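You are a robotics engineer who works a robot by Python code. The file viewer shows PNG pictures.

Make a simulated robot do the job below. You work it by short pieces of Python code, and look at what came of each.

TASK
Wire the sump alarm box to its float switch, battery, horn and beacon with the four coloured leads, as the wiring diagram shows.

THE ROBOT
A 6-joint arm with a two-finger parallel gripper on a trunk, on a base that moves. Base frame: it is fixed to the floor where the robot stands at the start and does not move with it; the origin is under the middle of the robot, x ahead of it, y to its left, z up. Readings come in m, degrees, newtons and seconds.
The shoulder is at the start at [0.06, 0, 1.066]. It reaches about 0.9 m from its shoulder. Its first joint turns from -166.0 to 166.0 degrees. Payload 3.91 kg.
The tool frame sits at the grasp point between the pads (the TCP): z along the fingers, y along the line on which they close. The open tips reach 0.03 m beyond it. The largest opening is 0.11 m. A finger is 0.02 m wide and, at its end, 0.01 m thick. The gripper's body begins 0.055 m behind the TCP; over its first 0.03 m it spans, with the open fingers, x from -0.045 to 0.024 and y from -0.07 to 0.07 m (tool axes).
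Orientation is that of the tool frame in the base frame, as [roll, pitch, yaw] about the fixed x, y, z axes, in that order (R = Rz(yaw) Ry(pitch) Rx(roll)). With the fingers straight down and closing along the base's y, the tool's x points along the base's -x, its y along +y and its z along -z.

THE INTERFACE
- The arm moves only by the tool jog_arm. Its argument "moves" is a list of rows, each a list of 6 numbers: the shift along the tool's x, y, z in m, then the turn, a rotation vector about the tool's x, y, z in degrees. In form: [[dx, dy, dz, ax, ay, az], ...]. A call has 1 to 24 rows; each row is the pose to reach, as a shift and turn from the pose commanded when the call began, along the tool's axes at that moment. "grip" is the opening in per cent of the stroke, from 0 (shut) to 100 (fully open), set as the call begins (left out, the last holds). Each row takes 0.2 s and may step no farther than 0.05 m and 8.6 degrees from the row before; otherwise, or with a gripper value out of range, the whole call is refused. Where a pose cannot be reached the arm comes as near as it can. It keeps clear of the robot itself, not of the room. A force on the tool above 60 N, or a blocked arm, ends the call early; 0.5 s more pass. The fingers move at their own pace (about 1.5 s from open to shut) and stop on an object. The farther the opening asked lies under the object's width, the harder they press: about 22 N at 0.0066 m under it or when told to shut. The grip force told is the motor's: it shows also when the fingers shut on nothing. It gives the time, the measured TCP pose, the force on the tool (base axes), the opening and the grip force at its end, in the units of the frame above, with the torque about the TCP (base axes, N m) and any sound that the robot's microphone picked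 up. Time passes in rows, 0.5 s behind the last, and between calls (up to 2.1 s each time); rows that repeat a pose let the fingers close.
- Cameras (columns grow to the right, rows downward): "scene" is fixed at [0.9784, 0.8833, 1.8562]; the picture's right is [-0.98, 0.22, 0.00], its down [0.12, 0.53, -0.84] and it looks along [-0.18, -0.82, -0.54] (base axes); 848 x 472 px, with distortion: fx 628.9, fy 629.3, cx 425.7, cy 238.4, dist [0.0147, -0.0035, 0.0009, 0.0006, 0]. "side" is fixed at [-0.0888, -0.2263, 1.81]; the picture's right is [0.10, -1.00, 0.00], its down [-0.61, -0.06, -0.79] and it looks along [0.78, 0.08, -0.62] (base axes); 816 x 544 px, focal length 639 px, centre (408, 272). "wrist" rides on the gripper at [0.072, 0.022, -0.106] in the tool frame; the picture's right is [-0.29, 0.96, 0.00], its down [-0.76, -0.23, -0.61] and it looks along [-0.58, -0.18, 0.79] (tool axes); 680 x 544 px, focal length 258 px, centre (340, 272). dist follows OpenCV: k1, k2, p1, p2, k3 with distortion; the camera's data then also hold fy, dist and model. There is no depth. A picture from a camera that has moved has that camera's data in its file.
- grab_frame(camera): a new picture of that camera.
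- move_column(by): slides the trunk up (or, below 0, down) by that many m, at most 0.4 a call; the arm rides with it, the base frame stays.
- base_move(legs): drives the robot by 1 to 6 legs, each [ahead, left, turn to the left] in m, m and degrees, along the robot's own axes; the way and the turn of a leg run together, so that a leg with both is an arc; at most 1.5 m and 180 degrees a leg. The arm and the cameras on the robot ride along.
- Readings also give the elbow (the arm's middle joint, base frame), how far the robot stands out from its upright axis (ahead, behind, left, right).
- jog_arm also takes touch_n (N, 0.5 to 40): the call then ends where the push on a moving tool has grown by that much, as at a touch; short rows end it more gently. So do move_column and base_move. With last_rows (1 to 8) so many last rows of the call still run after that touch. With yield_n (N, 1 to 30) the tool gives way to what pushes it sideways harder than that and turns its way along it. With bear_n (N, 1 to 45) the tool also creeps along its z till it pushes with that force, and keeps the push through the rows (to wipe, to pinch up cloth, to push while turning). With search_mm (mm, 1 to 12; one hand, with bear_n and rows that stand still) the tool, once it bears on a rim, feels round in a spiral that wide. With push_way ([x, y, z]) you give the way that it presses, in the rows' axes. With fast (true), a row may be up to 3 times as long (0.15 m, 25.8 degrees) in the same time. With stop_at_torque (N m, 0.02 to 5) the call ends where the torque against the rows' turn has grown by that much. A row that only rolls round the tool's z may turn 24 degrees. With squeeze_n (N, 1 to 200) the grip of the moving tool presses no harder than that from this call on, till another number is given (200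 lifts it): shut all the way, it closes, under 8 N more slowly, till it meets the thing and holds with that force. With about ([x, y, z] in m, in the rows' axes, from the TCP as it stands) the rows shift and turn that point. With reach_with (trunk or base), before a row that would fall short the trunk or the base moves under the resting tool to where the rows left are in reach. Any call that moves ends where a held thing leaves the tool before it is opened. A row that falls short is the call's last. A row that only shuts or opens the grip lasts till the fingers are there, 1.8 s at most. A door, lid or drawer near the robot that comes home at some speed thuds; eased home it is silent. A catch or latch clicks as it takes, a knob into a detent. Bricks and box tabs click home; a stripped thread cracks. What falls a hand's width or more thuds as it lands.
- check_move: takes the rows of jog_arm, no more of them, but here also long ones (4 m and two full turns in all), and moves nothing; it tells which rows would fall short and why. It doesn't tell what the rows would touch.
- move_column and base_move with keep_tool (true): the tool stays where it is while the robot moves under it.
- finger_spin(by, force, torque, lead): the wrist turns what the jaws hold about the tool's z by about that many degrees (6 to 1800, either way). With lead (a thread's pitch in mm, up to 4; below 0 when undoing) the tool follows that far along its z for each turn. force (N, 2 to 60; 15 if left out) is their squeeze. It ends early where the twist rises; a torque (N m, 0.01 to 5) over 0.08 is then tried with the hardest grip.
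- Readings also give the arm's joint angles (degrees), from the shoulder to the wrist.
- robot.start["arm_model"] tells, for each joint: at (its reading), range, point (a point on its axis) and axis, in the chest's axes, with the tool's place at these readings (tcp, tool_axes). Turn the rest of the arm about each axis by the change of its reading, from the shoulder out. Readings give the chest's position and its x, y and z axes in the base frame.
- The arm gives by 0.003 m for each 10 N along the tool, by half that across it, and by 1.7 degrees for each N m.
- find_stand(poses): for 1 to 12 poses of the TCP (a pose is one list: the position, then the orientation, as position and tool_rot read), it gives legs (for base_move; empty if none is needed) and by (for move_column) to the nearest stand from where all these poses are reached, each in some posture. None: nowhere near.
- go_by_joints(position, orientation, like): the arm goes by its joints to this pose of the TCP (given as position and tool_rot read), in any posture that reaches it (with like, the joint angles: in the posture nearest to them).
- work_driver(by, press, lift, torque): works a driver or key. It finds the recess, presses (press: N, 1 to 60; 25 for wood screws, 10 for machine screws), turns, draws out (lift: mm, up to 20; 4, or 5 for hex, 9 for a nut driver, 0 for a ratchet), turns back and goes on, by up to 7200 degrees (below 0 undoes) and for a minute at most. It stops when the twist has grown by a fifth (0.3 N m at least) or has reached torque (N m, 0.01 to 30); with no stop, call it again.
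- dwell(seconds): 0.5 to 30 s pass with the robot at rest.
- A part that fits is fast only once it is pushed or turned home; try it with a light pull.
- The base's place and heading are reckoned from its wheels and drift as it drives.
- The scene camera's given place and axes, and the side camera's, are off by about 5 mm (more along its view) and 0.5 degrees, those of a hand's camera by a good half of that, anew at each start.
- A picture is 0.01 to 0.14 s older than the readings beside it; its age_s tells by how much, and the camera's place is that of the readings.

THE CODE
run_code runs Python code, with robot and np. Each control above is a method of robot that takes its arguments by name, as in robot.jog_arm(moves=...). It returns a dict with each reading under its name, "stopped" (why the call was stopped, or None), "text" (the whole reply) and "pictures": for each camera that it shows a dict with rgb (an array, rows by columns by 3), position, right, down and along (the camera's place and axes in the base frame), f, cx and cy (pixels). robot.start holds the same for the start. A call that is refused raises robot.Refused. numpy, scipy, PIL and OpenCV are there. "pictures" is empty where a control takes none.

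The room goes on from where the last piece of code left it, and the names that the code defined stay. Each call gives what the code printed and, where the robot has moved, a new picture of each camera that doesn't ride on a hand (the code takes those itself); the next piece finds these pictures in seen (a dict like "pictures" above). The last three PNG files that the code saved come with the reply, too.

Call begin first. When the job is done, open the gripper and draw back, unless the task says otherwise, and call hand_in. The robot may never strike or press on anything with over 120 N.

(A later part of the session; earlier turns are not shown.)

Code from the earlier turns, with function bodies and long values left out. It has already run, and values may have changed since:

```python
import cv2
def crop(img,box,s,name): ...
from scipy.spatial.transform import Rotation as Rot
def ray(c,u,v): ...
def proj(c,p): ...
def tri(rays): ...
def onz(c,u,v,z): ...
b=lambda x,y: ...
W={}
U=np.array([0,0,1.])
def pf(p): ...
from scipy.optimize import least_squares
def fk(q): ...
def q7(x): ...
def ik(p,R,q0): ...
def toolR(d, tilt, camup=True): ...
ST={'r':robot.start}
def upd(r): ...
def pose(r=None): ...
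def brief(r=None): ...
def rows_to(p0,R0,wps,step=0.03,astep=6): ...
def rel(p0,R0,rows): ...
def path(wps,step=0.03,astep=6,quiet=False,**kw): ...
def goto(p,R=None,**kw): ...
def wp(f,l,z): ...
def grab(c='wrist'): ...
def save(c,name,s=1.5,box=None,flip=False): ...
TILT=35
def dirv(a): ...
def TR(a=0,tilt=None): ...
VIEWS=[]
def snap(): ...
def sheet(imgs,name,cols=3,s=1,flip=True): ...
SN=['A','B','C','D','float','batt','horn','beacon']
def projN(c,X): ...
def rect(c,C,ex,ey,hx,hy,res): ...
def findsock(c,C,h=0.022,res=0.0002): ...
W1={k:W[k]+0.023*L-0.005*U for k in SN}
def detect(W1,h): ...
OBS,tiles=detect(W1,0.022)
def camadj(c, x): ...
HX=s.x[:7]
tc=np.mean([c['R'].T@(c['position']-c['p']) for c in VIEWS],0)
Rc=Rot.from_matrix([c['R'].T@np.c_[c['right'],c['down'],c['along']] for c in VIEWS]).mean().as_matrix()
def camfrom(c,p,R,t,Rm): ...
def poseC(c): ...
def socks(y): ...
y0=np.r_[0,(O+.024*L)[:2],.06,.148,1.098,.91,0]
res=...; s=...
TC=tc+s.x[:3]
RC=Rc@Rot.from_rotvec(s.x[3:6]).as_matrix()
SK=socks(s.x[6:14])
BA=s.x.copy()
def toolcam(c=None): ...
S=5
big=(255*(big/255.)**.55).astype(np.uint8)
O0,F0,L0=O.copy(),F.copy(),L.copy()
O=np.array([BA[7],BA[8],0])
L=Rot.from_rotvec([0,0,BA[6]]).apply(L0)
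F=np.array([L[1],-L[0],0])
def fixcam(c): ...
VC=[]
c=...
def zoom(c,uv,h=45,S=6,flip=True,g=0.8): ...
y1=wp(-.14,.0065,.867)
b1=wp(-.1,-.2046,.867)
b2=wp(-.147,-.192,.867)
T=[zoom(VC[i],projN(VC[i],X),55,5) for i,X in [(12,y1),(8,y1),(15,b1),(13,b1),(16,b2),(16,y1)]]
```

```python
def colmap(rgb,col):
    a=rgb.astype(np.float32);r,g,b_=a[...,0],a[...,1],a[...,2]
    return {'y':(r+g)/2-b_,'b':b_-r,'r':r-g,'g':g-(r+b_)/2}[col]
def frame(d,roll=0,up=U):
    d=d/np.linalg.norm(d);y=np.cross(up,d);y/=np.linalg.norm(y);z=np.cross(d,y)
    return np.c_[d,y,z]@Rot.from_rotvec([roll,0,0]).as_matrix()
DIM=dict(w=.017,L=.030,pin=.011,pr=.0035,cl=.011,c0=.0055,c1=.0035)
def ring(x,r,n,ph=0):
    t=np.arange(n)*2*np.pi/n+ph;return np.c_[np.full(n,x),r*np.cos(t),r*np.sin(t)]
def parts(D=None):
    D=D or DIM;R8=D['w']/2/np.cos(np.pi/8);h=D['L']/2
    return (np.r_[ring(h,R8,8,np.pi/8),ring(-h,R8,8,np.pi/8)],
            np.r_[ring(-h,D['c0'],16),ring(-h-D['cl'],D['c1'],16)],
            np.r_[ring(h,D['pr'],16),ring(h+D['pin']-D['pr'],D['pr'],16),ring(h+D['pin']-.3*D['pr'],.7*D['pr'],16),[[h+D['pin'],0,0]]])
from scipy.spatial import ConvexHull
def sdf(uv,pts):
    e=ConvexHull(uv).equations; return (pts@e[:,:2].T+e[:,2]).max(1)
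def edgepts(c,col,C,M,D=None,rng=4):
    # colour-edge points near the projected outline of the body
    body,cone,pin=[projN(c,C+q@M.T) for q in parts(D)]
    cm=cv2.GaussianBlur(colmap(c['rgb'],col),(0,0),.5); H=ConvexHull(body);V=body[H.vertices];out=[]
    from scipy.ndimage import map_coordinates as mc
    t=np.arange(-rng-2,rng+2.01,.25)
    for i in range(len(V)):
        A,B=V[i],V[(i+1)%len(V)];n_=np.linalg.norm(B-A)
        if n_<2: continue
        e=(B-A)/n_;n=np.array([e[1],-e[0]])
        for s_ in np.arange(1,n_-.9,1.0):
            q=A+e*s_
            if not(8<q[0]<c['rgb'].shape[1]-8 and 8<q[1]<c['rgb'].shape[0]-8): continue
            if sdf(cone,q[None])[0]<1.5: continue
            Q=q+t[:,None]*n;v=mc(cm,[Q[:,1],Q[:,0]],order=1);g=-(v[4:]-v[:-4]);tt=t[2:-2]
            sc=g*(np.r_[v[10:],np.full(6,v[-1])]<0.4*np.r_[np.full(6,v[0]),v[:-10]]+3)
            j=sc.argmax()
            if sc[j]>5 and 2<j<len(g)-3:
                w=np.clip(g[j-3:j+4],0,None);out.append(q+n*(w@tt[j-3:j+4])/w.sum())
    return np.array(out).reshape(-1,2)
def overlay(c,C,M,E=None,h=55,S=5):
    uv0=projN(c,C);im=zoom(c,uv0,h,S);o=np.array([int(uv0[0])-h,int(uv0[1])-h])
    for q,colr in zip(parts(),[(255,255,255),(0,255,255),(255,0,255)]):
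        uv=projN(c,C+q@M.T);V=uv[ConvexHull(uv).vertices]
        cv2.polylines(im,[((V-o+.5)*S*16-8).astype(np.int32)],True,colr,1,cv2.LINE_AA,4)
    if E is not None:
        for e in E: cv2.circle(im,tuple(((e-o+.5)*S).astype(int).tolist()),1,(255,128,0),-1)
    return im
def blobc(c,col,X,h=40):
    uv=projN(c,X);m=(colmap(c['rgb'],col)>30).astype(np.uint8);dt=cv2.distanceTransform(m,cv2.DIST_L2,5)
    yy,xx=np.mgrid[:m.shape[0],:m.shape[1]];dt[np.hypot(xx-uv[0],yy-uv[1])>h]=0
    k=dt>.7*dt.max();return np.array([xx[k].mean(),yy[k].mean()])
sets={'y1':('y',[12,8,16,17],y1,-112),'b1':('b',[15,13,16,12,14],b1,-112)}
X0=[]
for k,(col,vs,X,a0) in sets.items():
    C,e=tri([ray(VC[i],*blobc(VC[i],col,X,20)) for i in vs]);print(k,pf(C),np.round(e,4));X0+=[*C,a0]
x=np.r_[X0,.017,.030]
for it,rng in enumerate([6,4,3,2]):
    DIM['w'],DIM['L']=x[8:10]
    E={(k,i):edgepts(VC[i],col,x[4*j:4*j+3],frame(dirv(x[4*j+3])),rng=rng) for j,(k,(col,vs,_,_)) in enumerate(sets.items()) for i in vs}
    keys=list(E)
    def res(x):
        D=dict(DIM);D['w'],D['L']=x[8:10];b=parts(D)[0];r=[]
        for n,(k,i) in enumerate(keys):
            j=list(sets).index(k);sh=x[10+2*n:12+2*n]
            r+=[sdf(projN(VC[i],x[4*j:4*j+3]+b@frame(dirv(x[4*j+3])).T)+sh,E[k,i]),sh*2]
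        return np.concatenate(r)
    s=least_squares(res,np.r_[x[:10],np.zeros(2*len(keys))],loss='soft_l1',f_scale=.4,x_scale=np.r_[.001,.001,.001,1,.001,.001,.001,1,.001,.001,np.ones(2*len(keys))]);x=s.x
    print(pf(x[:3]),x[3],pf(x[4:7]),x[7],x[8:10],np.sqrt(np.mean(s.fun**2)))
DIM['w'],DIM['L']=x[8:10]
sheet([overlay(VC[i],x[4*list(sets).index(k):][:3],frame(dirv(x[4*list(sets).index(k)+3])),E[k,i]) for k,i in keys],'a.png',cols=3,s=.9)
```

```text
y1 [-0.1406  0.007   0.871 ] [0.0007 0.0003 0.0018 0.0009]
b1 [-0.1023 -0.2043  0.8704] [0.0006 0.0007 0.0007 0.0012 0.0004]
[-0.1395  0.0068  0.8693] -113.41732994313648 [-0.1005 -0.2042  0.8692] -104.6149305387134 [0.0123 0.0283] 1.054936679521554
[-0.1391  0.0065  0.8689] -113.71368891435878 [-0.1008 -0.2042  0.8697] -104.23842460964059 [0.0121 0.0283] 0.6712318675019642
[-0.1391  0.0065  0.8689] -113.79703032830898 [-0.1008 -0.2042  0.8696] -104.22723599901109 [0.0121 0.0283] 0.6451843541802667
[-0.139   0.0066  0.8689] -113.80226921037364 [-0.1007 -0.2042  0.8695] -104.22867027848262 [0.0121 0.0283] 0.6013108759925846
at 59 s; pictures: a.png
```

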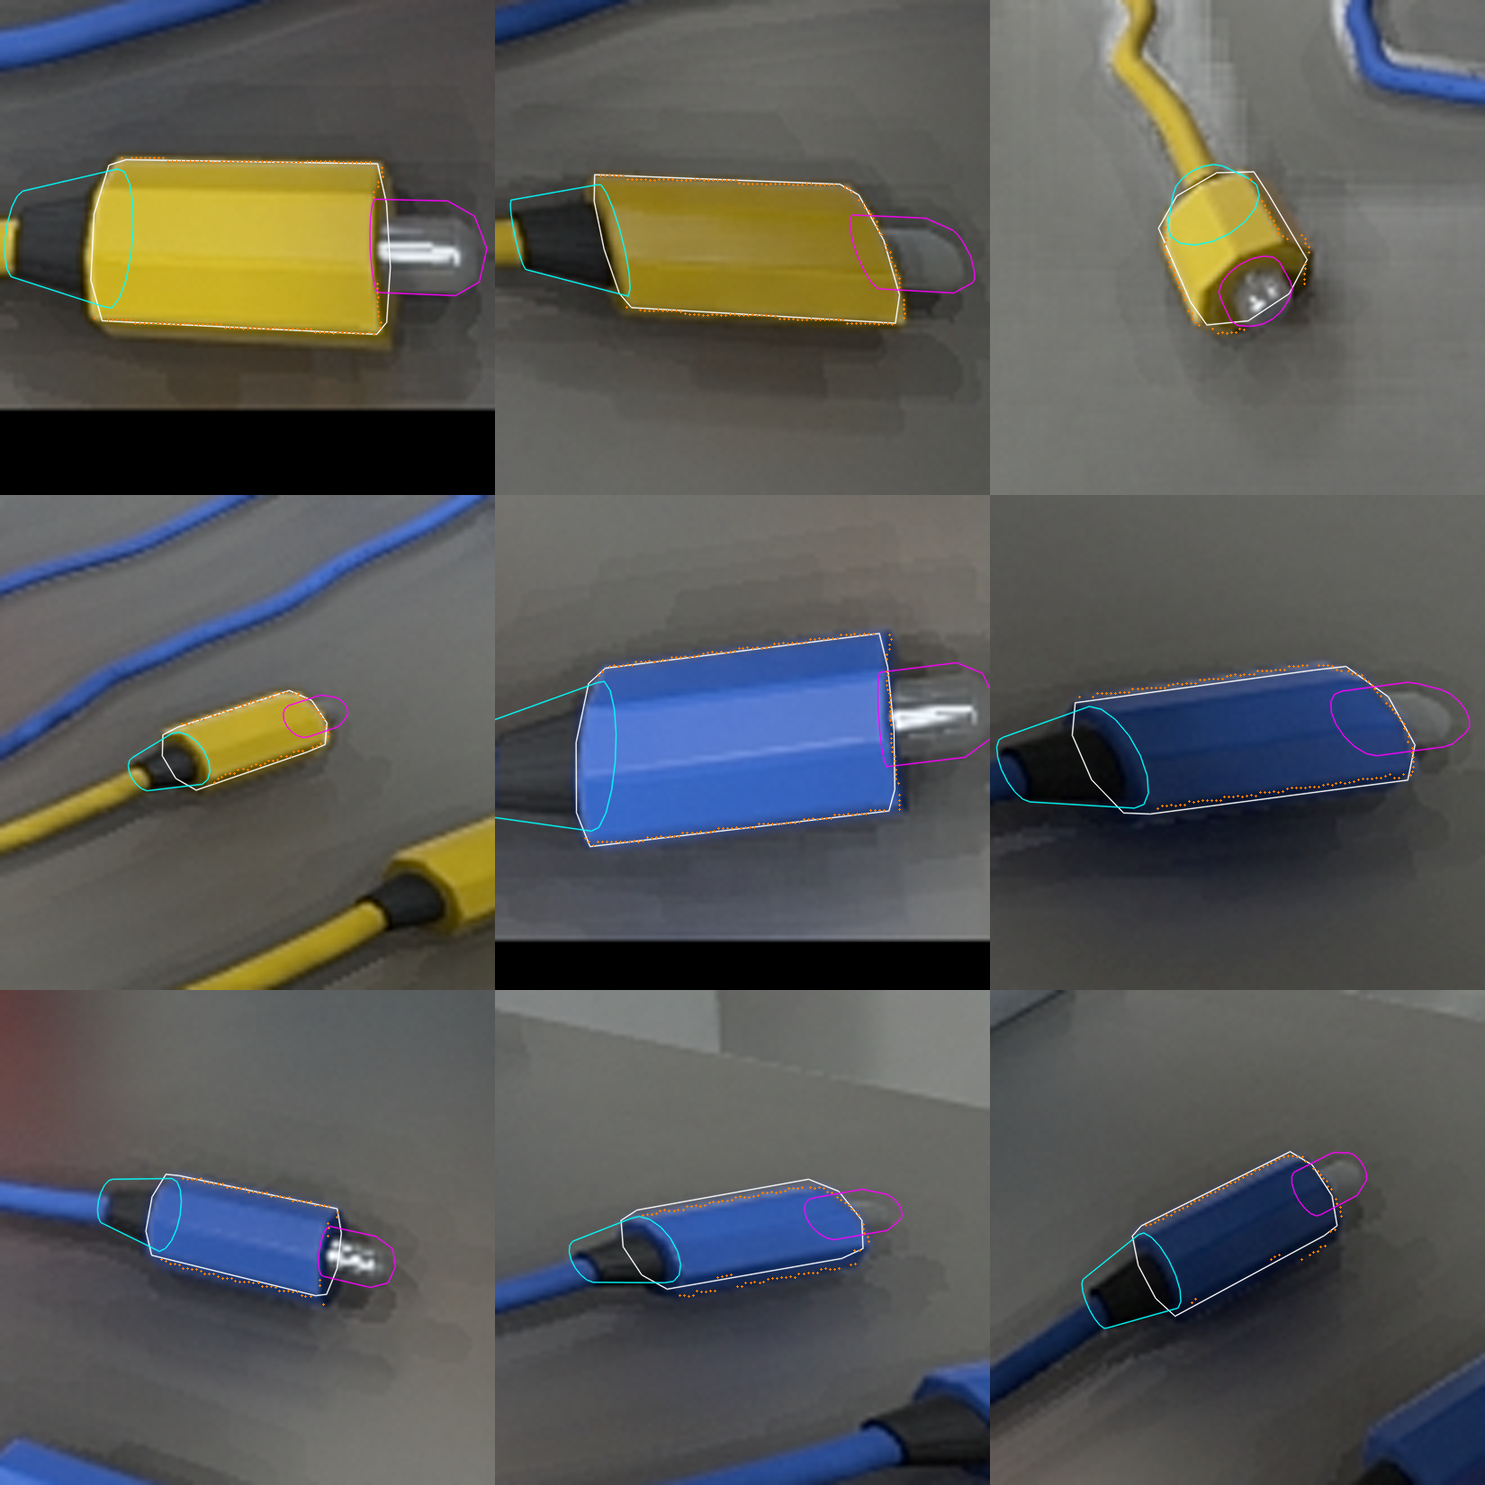

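```python
def colmap(rgb,col):
    a=rgb.astype(np.float32);r,g,b_=a[...,0],a[...,1],a[...,2]
    return 150*{'y':((r+g)/2-b_),'b':b_-r,'r':r-g,'g':g-(r+b_)/2}[col]/(a.max(2)+30)
DIM.update(w=.013,L=.029,pin=.009,pr=.003,cl=.009,c0=.0046,c1=.003)
ZT=0.8627;ZP=ZT+.0065
def fit_table(cams,col,C,a,free_z=False,rngs=(8,5,3,2)):
    x=np.r_[pf(C)[:2],a,C[2] if free_z else ZP,0]
    for rng in rngs:
        E=[edgepts(c,col,wp(x[0],x[1],x[3]),frame(dirv(x[2])),rng=rng) for c in cams];b=parts()[0]
        def res(x):
            return np.concatenate([sdf(projN(c,wp(x[0],x[1],x[3])+b@frame(dirv(x[2])).T),e)-x[4] for c,e in zip(cams,E)]+[[(x[3]-ZP)/(.005 if free_z else .00002),x[4]*3]])
        s=least_squares(res,x,loss='soft_l1',f_scale=.4,x_scale=[.001,.001,1,.001,1]);x=s.x
    C=wp(x[0],x[1],x[3]);print(col,'plug',pf(C),'ang %.1f bias %.2f rms %.2f n %d'%(x[2],x[4],np.sqrt(np.mean(s.fun**2)),len(s.fun)))
    return C,x[2],[overlay(c,C,frame(dirv(x[2])),e,h=35,S=8) for c,e in zip(cams,E)]
def tvec(t=None):
    t=np.radians(TILT if t is None else t);return np.array([-np.cos(t),0,np.sin(t)]),np.array([-np.sin(t),0,-np.cos(t)])
DT,UT=tvec()
KC=np.array([.01,0,.028]); GP=KC+.005*DT+.0055*UT
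def tcp_for(C,a,gp=None):
    R=TR(a);return C-R@(GP if gp is None else gp),R
def arc(C,a,**kw):
    p,R=tcp_for(C,a);return goto(p,R,**kw)
def look(): return fixcam(snap())
C,a,ims=fit_table([VC[15],VC[13],VC[16]],'b',wp(-.1007,-.2042,ZP),-104.2)
goto(wp(-.17,0.1,1.02),TR(-25),quiet=True,grip=27)
goto(wp(-.15,-.15,1.0),TR(a),quiet=True)
arc(C+.05*U,a)
c1=look();C,a,ims2=fit_table([c1],'b',C,a)
sheet(ims+ims2,'a.png',cols=2,s=.9);save(c1,'b.png',flip=True)
```

```text
b plug [-0.1005 -0.2042  0.8692] ang -104.2 bias -0.23 rms 0.80 n 395
t 65.0 stop None pf [-0.0979 -0.1914  0.9388] rot [-179.9, 35.4, 20.3] F(f,l,z) [ 0.2 -0.9  0. ] grip 0.03 0.0 q [3.8, 65.9, 0.0, 42.8, -35.2, 80.8, 109.2] []
b plug [-0.0993 -0.2038  0.8692] ang -104.1 bias 0.05 rms 0.39 n 97
at 66 s; pictures: scene, side, a.png, b.png
```

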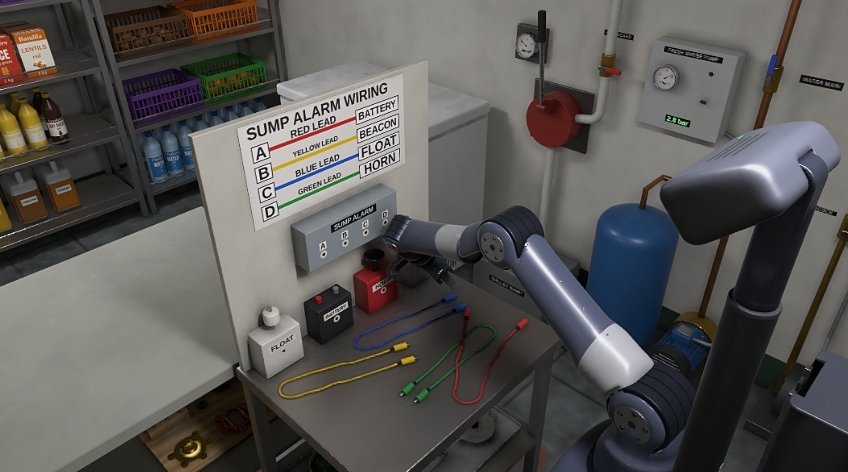

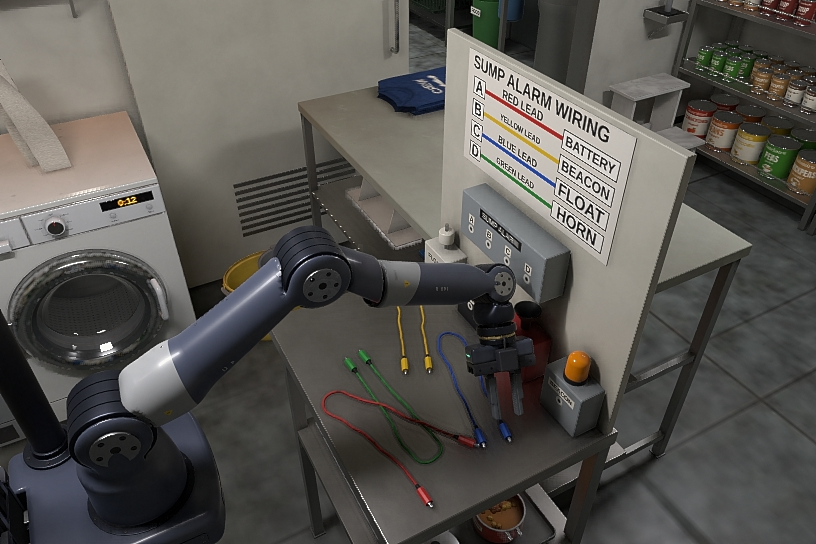

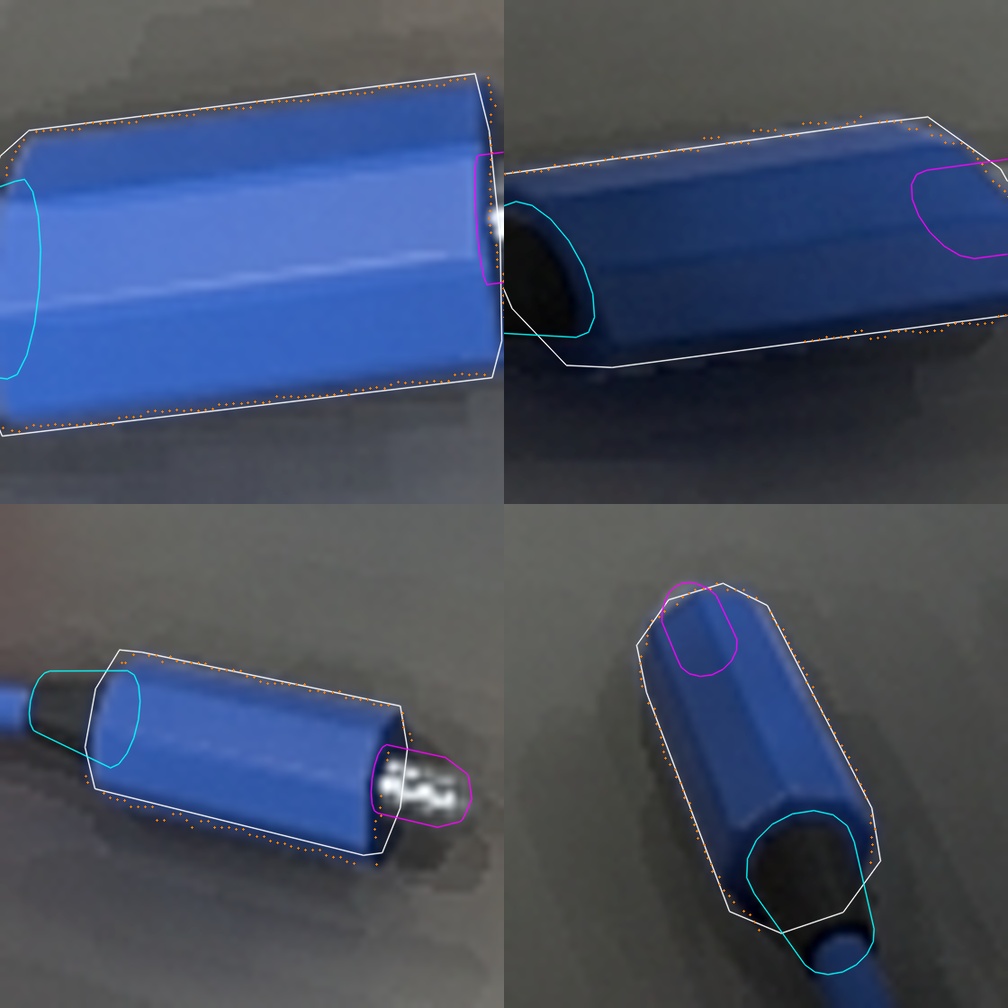

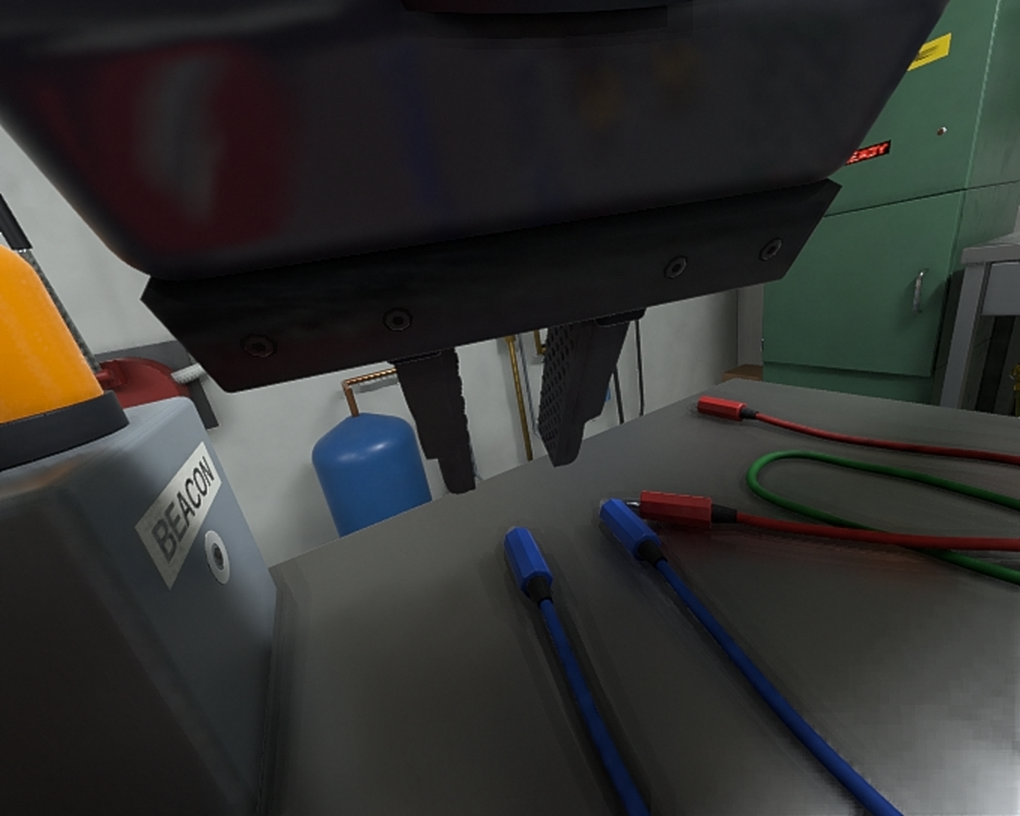

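```python
C=wp(-.0998,-.204,ZP)
arc(C+.012*U,a,step=.01,touch_n=4)
c1=look();C1,a1,ims=fit_table([c1],'b',C,a,rngs=(4,3,2))
C=(C+C1)/2
p,R=tcp_for(C,a);print('plan',pf(p))
goto(p+.004*U,R,step=.004,touch_n=3)
goto(p-.004*U,R,step=.0007,touch_n=2.5)
print(ST['r']['text'])
c2=look();save(c2,'a.png',4,(230,150,450,330),flip=True)
```

```text
t 67.3 stop None pf [-0.0963 -0.1913  0.9071] rot [180.0, 35.0, 20.2] F(f,l,z) [-0.4 -0.4 -0.8] grip 0.03 0.0 q [3.9, 68.4, 0.0, 43.2, -35.3, 78.0, 111.0] []
b plug [-0.0978 -0.2026  0.8692] ang -103.7 bias -0.97 rms 0.61 n 94
plan [-0.0957 -0.1908  0.8924]
t 68.7 stop None pf [-0.0951 -0.1913  0.8972] rot [179.8, 35.0, 20.8] F(f,l,z) [ 0.1  0.5 -0.5] grip 0.03 0.1 q [3.9, 69.4, 0.0, 43.1, -35.5, 77.0, 111.2] []
t 71.6 stop stopped in row 12: the force on the tool changed by as much as was asked; the commanded pose now lies on the row's line, as far along as the tool got pf [-0.095  -0.1909  0.8908] rot [-179.5, 34.9, 20.6] F(f,l,z) [-0.4 -0.4 -1. ] grip 0.03 0.2 q [3.9, 70.3, 0.0, 42.4, -35.2, 77.3, 111.3] []
time: 71.6
position: [0.6847, -0.3105, 0.8908]
tool_rot: [-179.5, 34.9, 20.6]
force: [-0.5, 0.1, -1.0]
wrist_torque: [0.02, -0.01, 0.04]
grip_width: 0.03
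grip_force: 0.2
joint angles: [3.9, 70.3, 0.0, 42.4, -35.2, 77.3, 111.3]
elbow: [0.643, -0.0122, 1.216]
joints allow a turn about the tool's z of: [60.0, -280.0]
trunk travel left (down, up): [-0.506, 0.084]
robot x, y, heading: [0.4403, 0.3227, -55.5]
stands out: [0.741, 0.296, 0.296, 0.296]
chest position: [0.4372, 0.3222, 1.066]
chest axes: [[0.5674, -0.8234, -0.0013], [0.8234, 0.5674, -0.0003], [0.001, -0.0009, 1.0]]
stopped in row 12: the force on the tool changed by as much as was asked; the commanded pose now lies on the row's line, as far along as the tool got
at 72 s; pictures: scene, side, a.png
```

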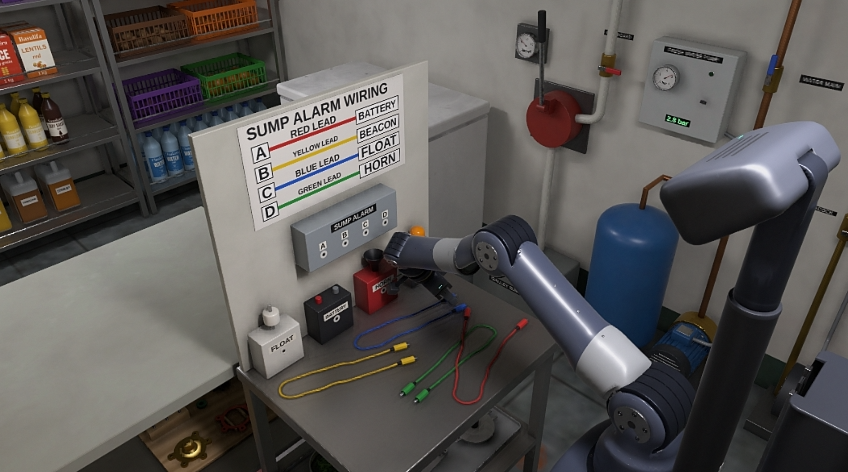

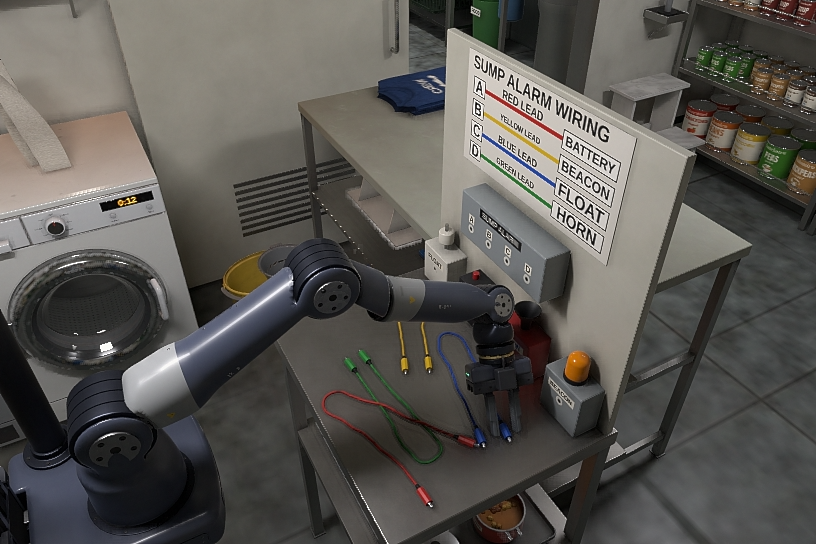

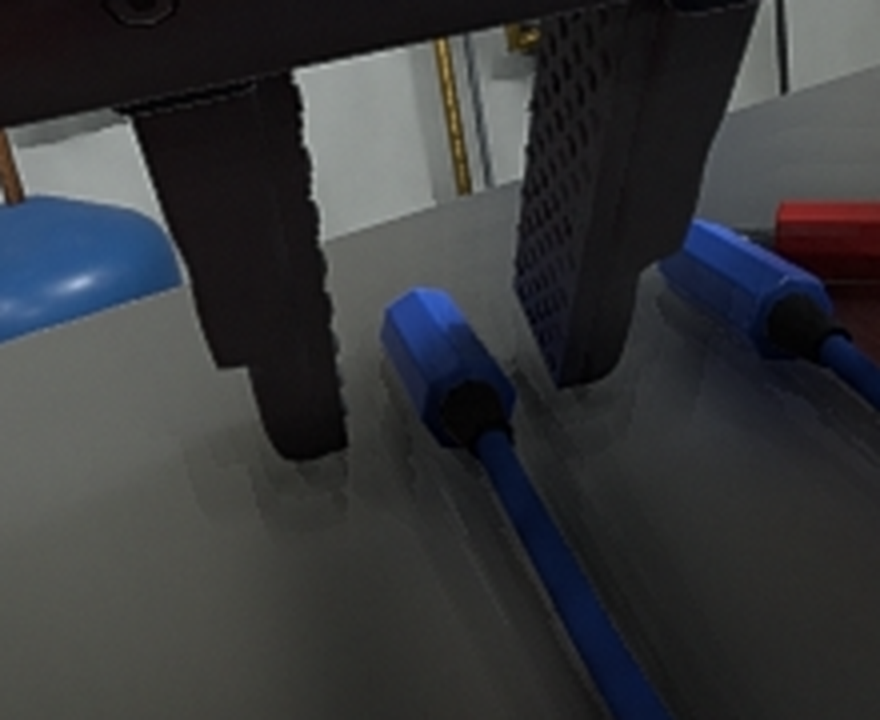

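```python
def hold(n=1,**kw):
    r=upd(robot.jog_arm(moves=[[0]*6]*n,**kw));return r
def shift(v,step=.01,quiet=False,**kw):
    p,R=pose();return goto(p+np.array(v),R,step=step,quiet=quiet,**kw)
def fit_hand(c,col,x0=None,rngs=(8,5,3,2),show=True):
    # plug in the tool frame: offsets along axis, up, y; pitch; yaw
    t=toolcam(c);YT=np.cross(UT,DT)
    def mk(x):
        d=DT*np.cos(x[3])+UT*np.sin(x[3])+YT*x[4];return GP+DT*x[0]+UT*x[1]+YT*x[2],frame(d,x[6],UT)
    x=np.zeros(7) if x0 is None else np.array(x0);b=parts()[0]
    for rng in rngs:
        E=edgepts(t,col,*mk(x),rng=rng)
        def res(x):
            C,M=mk(x);return np.r_[sdf(projN(t,C+b@M.T),E)-x[5],x[0]/.003,(x[1]+.001)/.0007,x[2]/.002,x[3]/.05,x[4]/.01,x[5]*3,x[6]/.05]
        s=least_squares(res,x,loss='soft_l1',f_scale=.4,x_scale=[.001,.001,.001,.02,.02,1,.02]);x=s.x
    C,M=mk(x);print('in hand: ax,up,y mm',np.round(x[:3]*1e3,1),'pitch,yaw',np.round(np.degrees(x[3:5]),1),'bias %.2f rms %.2f n %d'%(x[5],np.sqrt(np.mean(s.fun**2)),len(E)))
    return C,M,x,overlay(t,C,M,E,h=35,S=10)
r=hold(1,grip=0);r=hold(3);brief()
c3=look();Ch,Mh,xh,im1=fit_hand(c3,'b')
shift(.05*U)
c4=look();Ch,Mh,xh,im2=fit_hand(c4,'b')
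sheet([im1,im2],'a.png',cols=2);save(c4,'b.png',flip=True)
```

```text
t 73.6 stop None pf [-0.0952 -0.1905  0.8906] rot [-179.8, 35.0, 20.6] F(f,l,z) [1.3 0.2 1.7] grip 0.0126 21.8 q [3.8, 70.3, 0.0, 42.6, -35.2, 77.2, 111.4] []
in hand: ax,up,y mm [ 4.1 -0.6 -2.1] pitch,yaw [ -8.7 -10. ] bias 1.49 rms 2.39 n 57
t 75.8 stop None pf [-0.0955 -0.1923  0.9411] rot [-179.6, 35.0, 20.6] F(f,l,z) [-0.8  0.2  0.2] grip 0.0126 22.0 q [3.9, 66.2, 0.0, 41.5, -34.6, 81.4, 108.3] []
in hand: ax,up,y mm [ 5.  -0.8 -0.1] pitch,yaw [2.4 0.9] bias -0.59 rms 0.73 n 66
at 76 s; pictures: scene, side, a.png, b.png
```

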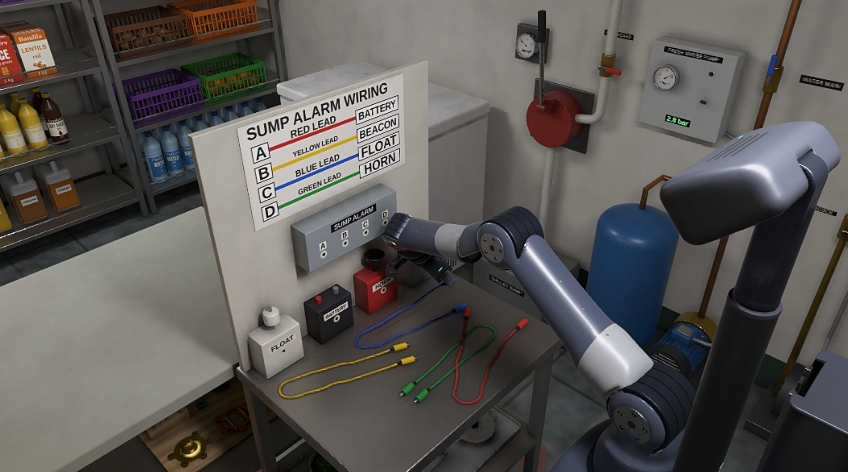

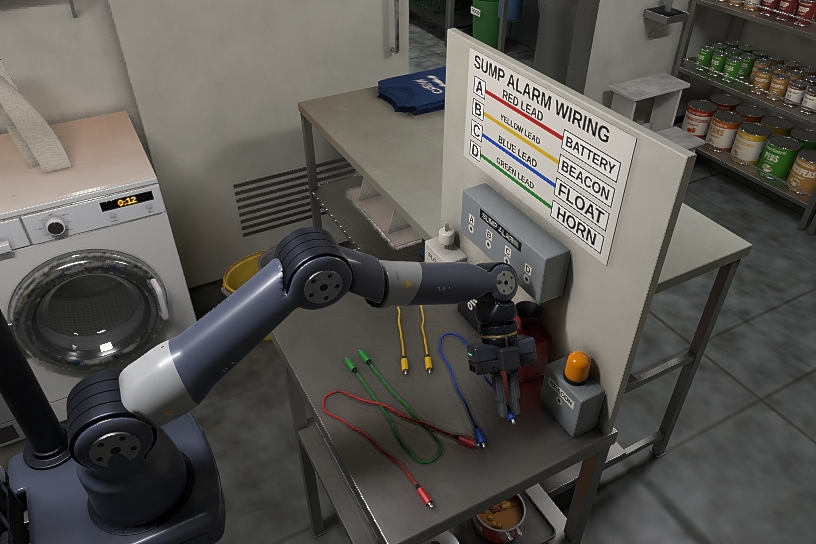

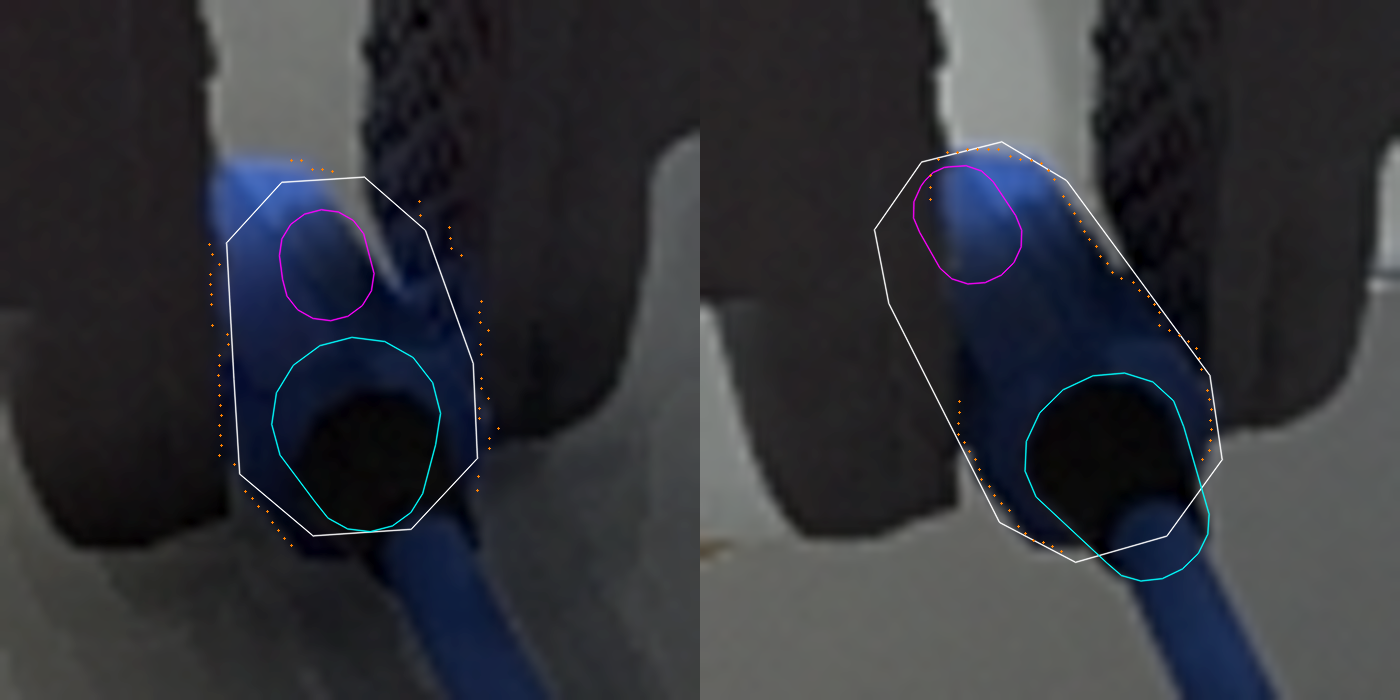

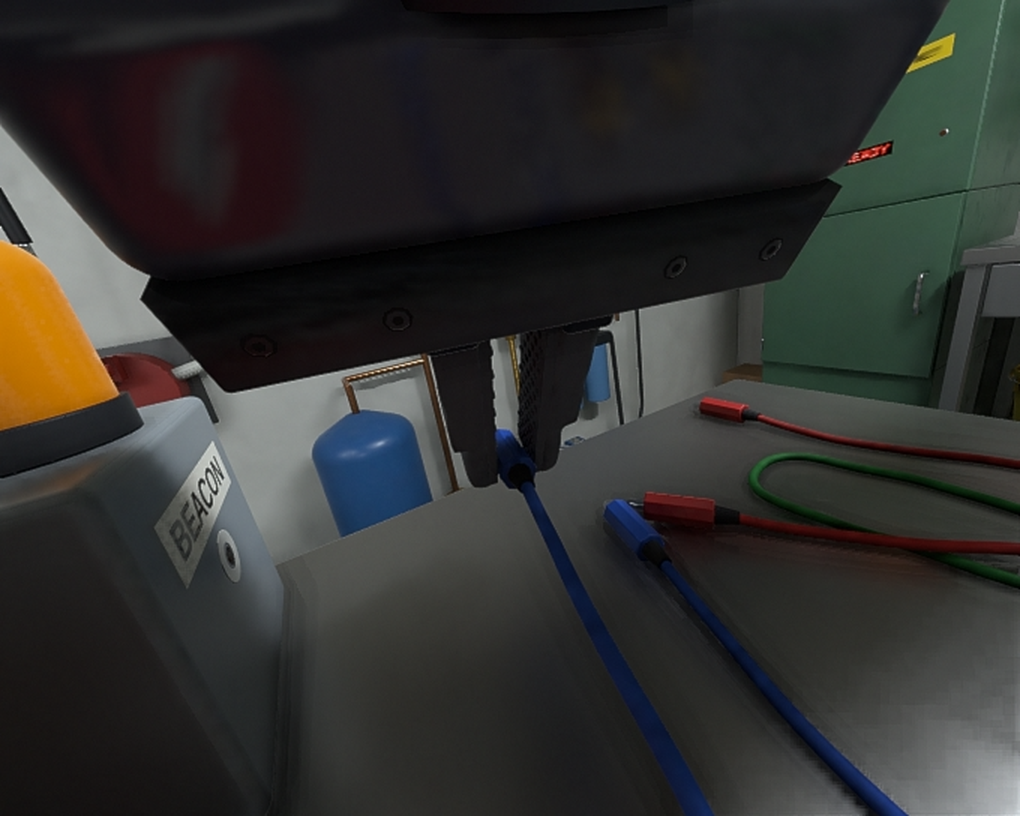

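```python
def carry(pts,gp=None,step=.02,astep=5,**kw):
    return path([tcp_for(wp(f,l,ZT+h),a,gp) for f,l,h,a in pts],step=step,astep=astep,**kw)
carry([(-.12,-.17,.12,-95),(-.13,-.03,.14,-55)])
sA=grab('scene')
carry([(-.12,.12,.12,-20),(-.075,.222,.07,0)])
c=look();save(c,'b.png',flip=True);save(sA,'a.png',3,(230,170,570,440))
```

```text
t 79.4 stop None pf [-0.1376 -0.0176  1.0264] rot [-180.0, 35.0, 69.1] F(f,l,z) [ 0.8 -0.6 -0.2] grip 0.0126 21.8 q [-12.9, 40.3, 0.0, 74.5, -39.1, 57.5, 87.8] []
t 83.3 stop None pf [-0.09    0.2211  0.9581] rot [179.9, 35.4, 124.9] F(f,l,z) [-0.2  0.5 -0.1] grip 0.0126 22.0 q [-27.5, 52.2, 0.0, 66.5, -29.2, 32.2, 48.0] []
at 84 s; pictures: scene, side, b.png, a.png
```

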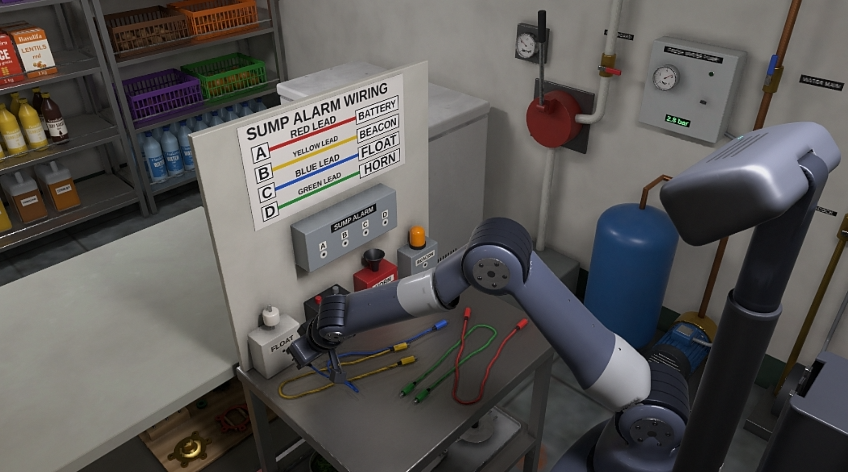

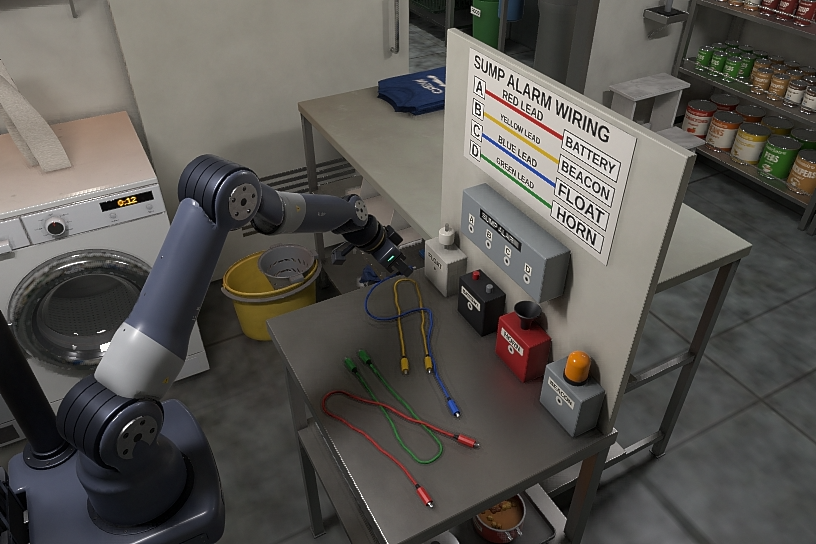

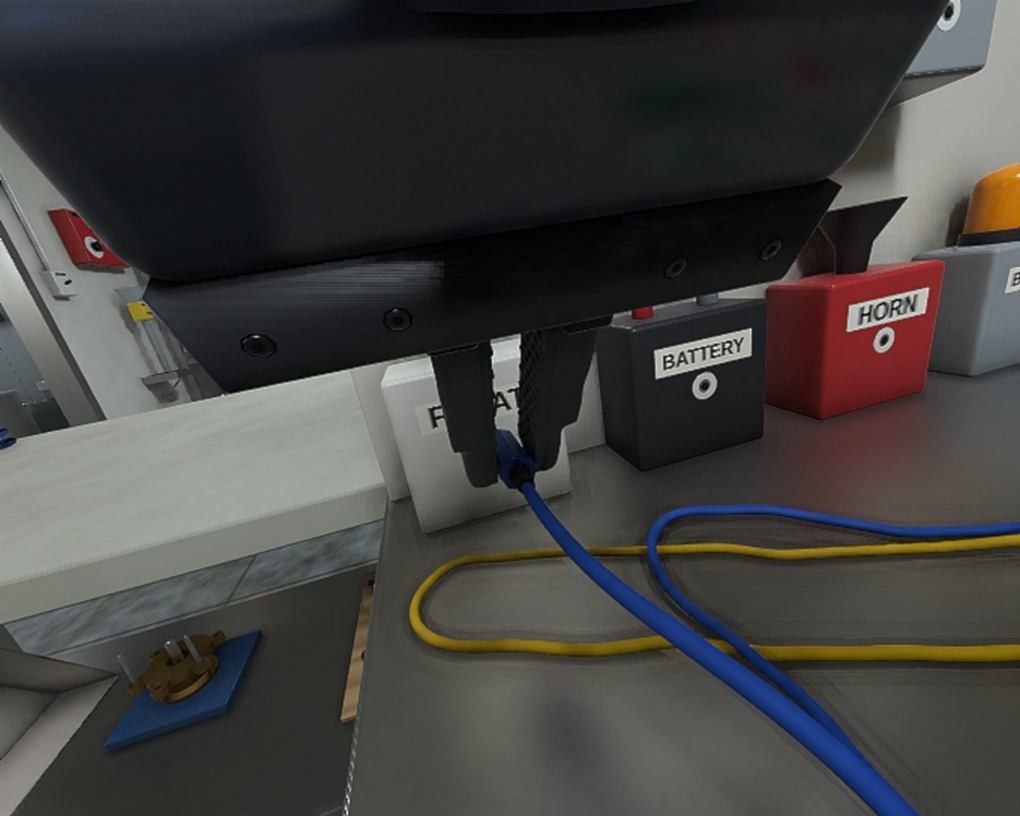

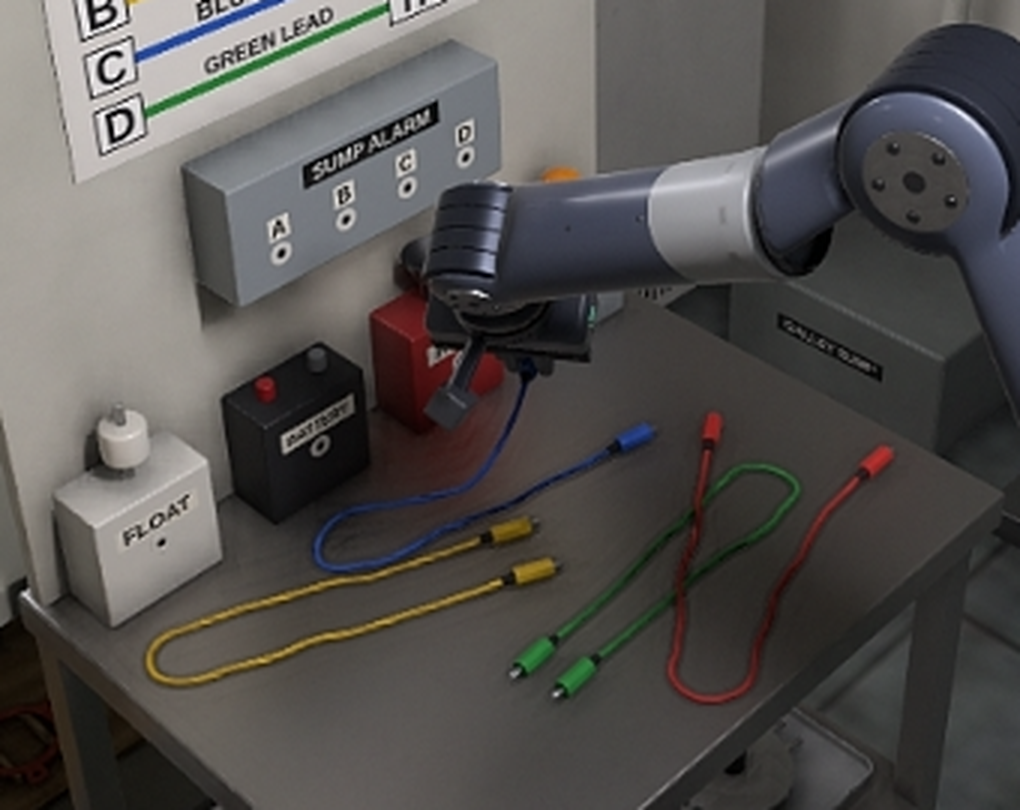

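```python
from scipy.ndimage import map_coordinates as mc
def rawcol(rgb,col):
    a=rgb.astype(np.float32);r,g,b_=a[...,0],a[...,1],a[...,2]
    return {'y':((r+g)/2-b_),'b':b_-r,'r':r-g,'g':g-(r+b_)/2}[col]
YT=np.cross(UT,DT)
def mkh(x):
    d=DT*np.cos(x[3])+UT*np.sin(x[3])+YT*x[4];return GP+DT*x[0]+UT*x[1]+YT*x[2],frame(d,x[6],UT)
def show_hand(c,x=None,g=.55,S=14):
    t=toolcam(c);h=28;uv0=np.array([338,237]);im=zoom(t,uv0,h,S,g=g);o=uv0-h
    if x is not None:
        C,M=mkh(x);b,cone,pin=parts()
        def pl(q,cl,closed=True): cv2.polylines(im,[((projN(t,C+q@M.T)-o+.5)*S*16-8).astype(np.int32)],closed,cl,1,cv2.LINE_AA,4)
        pl(b[8:],(255,255,255));pl(b[:4],(255,255,255),False)
        for i in range(4):pl(b[[i,i+8]],(255,255,255),False)
        pl(cone[:16],(0,255,255))
    return im
sheet([show_hand(c),show_hand(c,[.003,-.001,0,0,0,0,0])],'a.png',cols=2)
print(YT)
sd=grab('side');p,R=c['pe'],c['Re'];save(sd,'b.png',12,(370,235,440,295))
```

```text
[0. 1. 0.]
at 84 s; pictures: a.png, b.png
```

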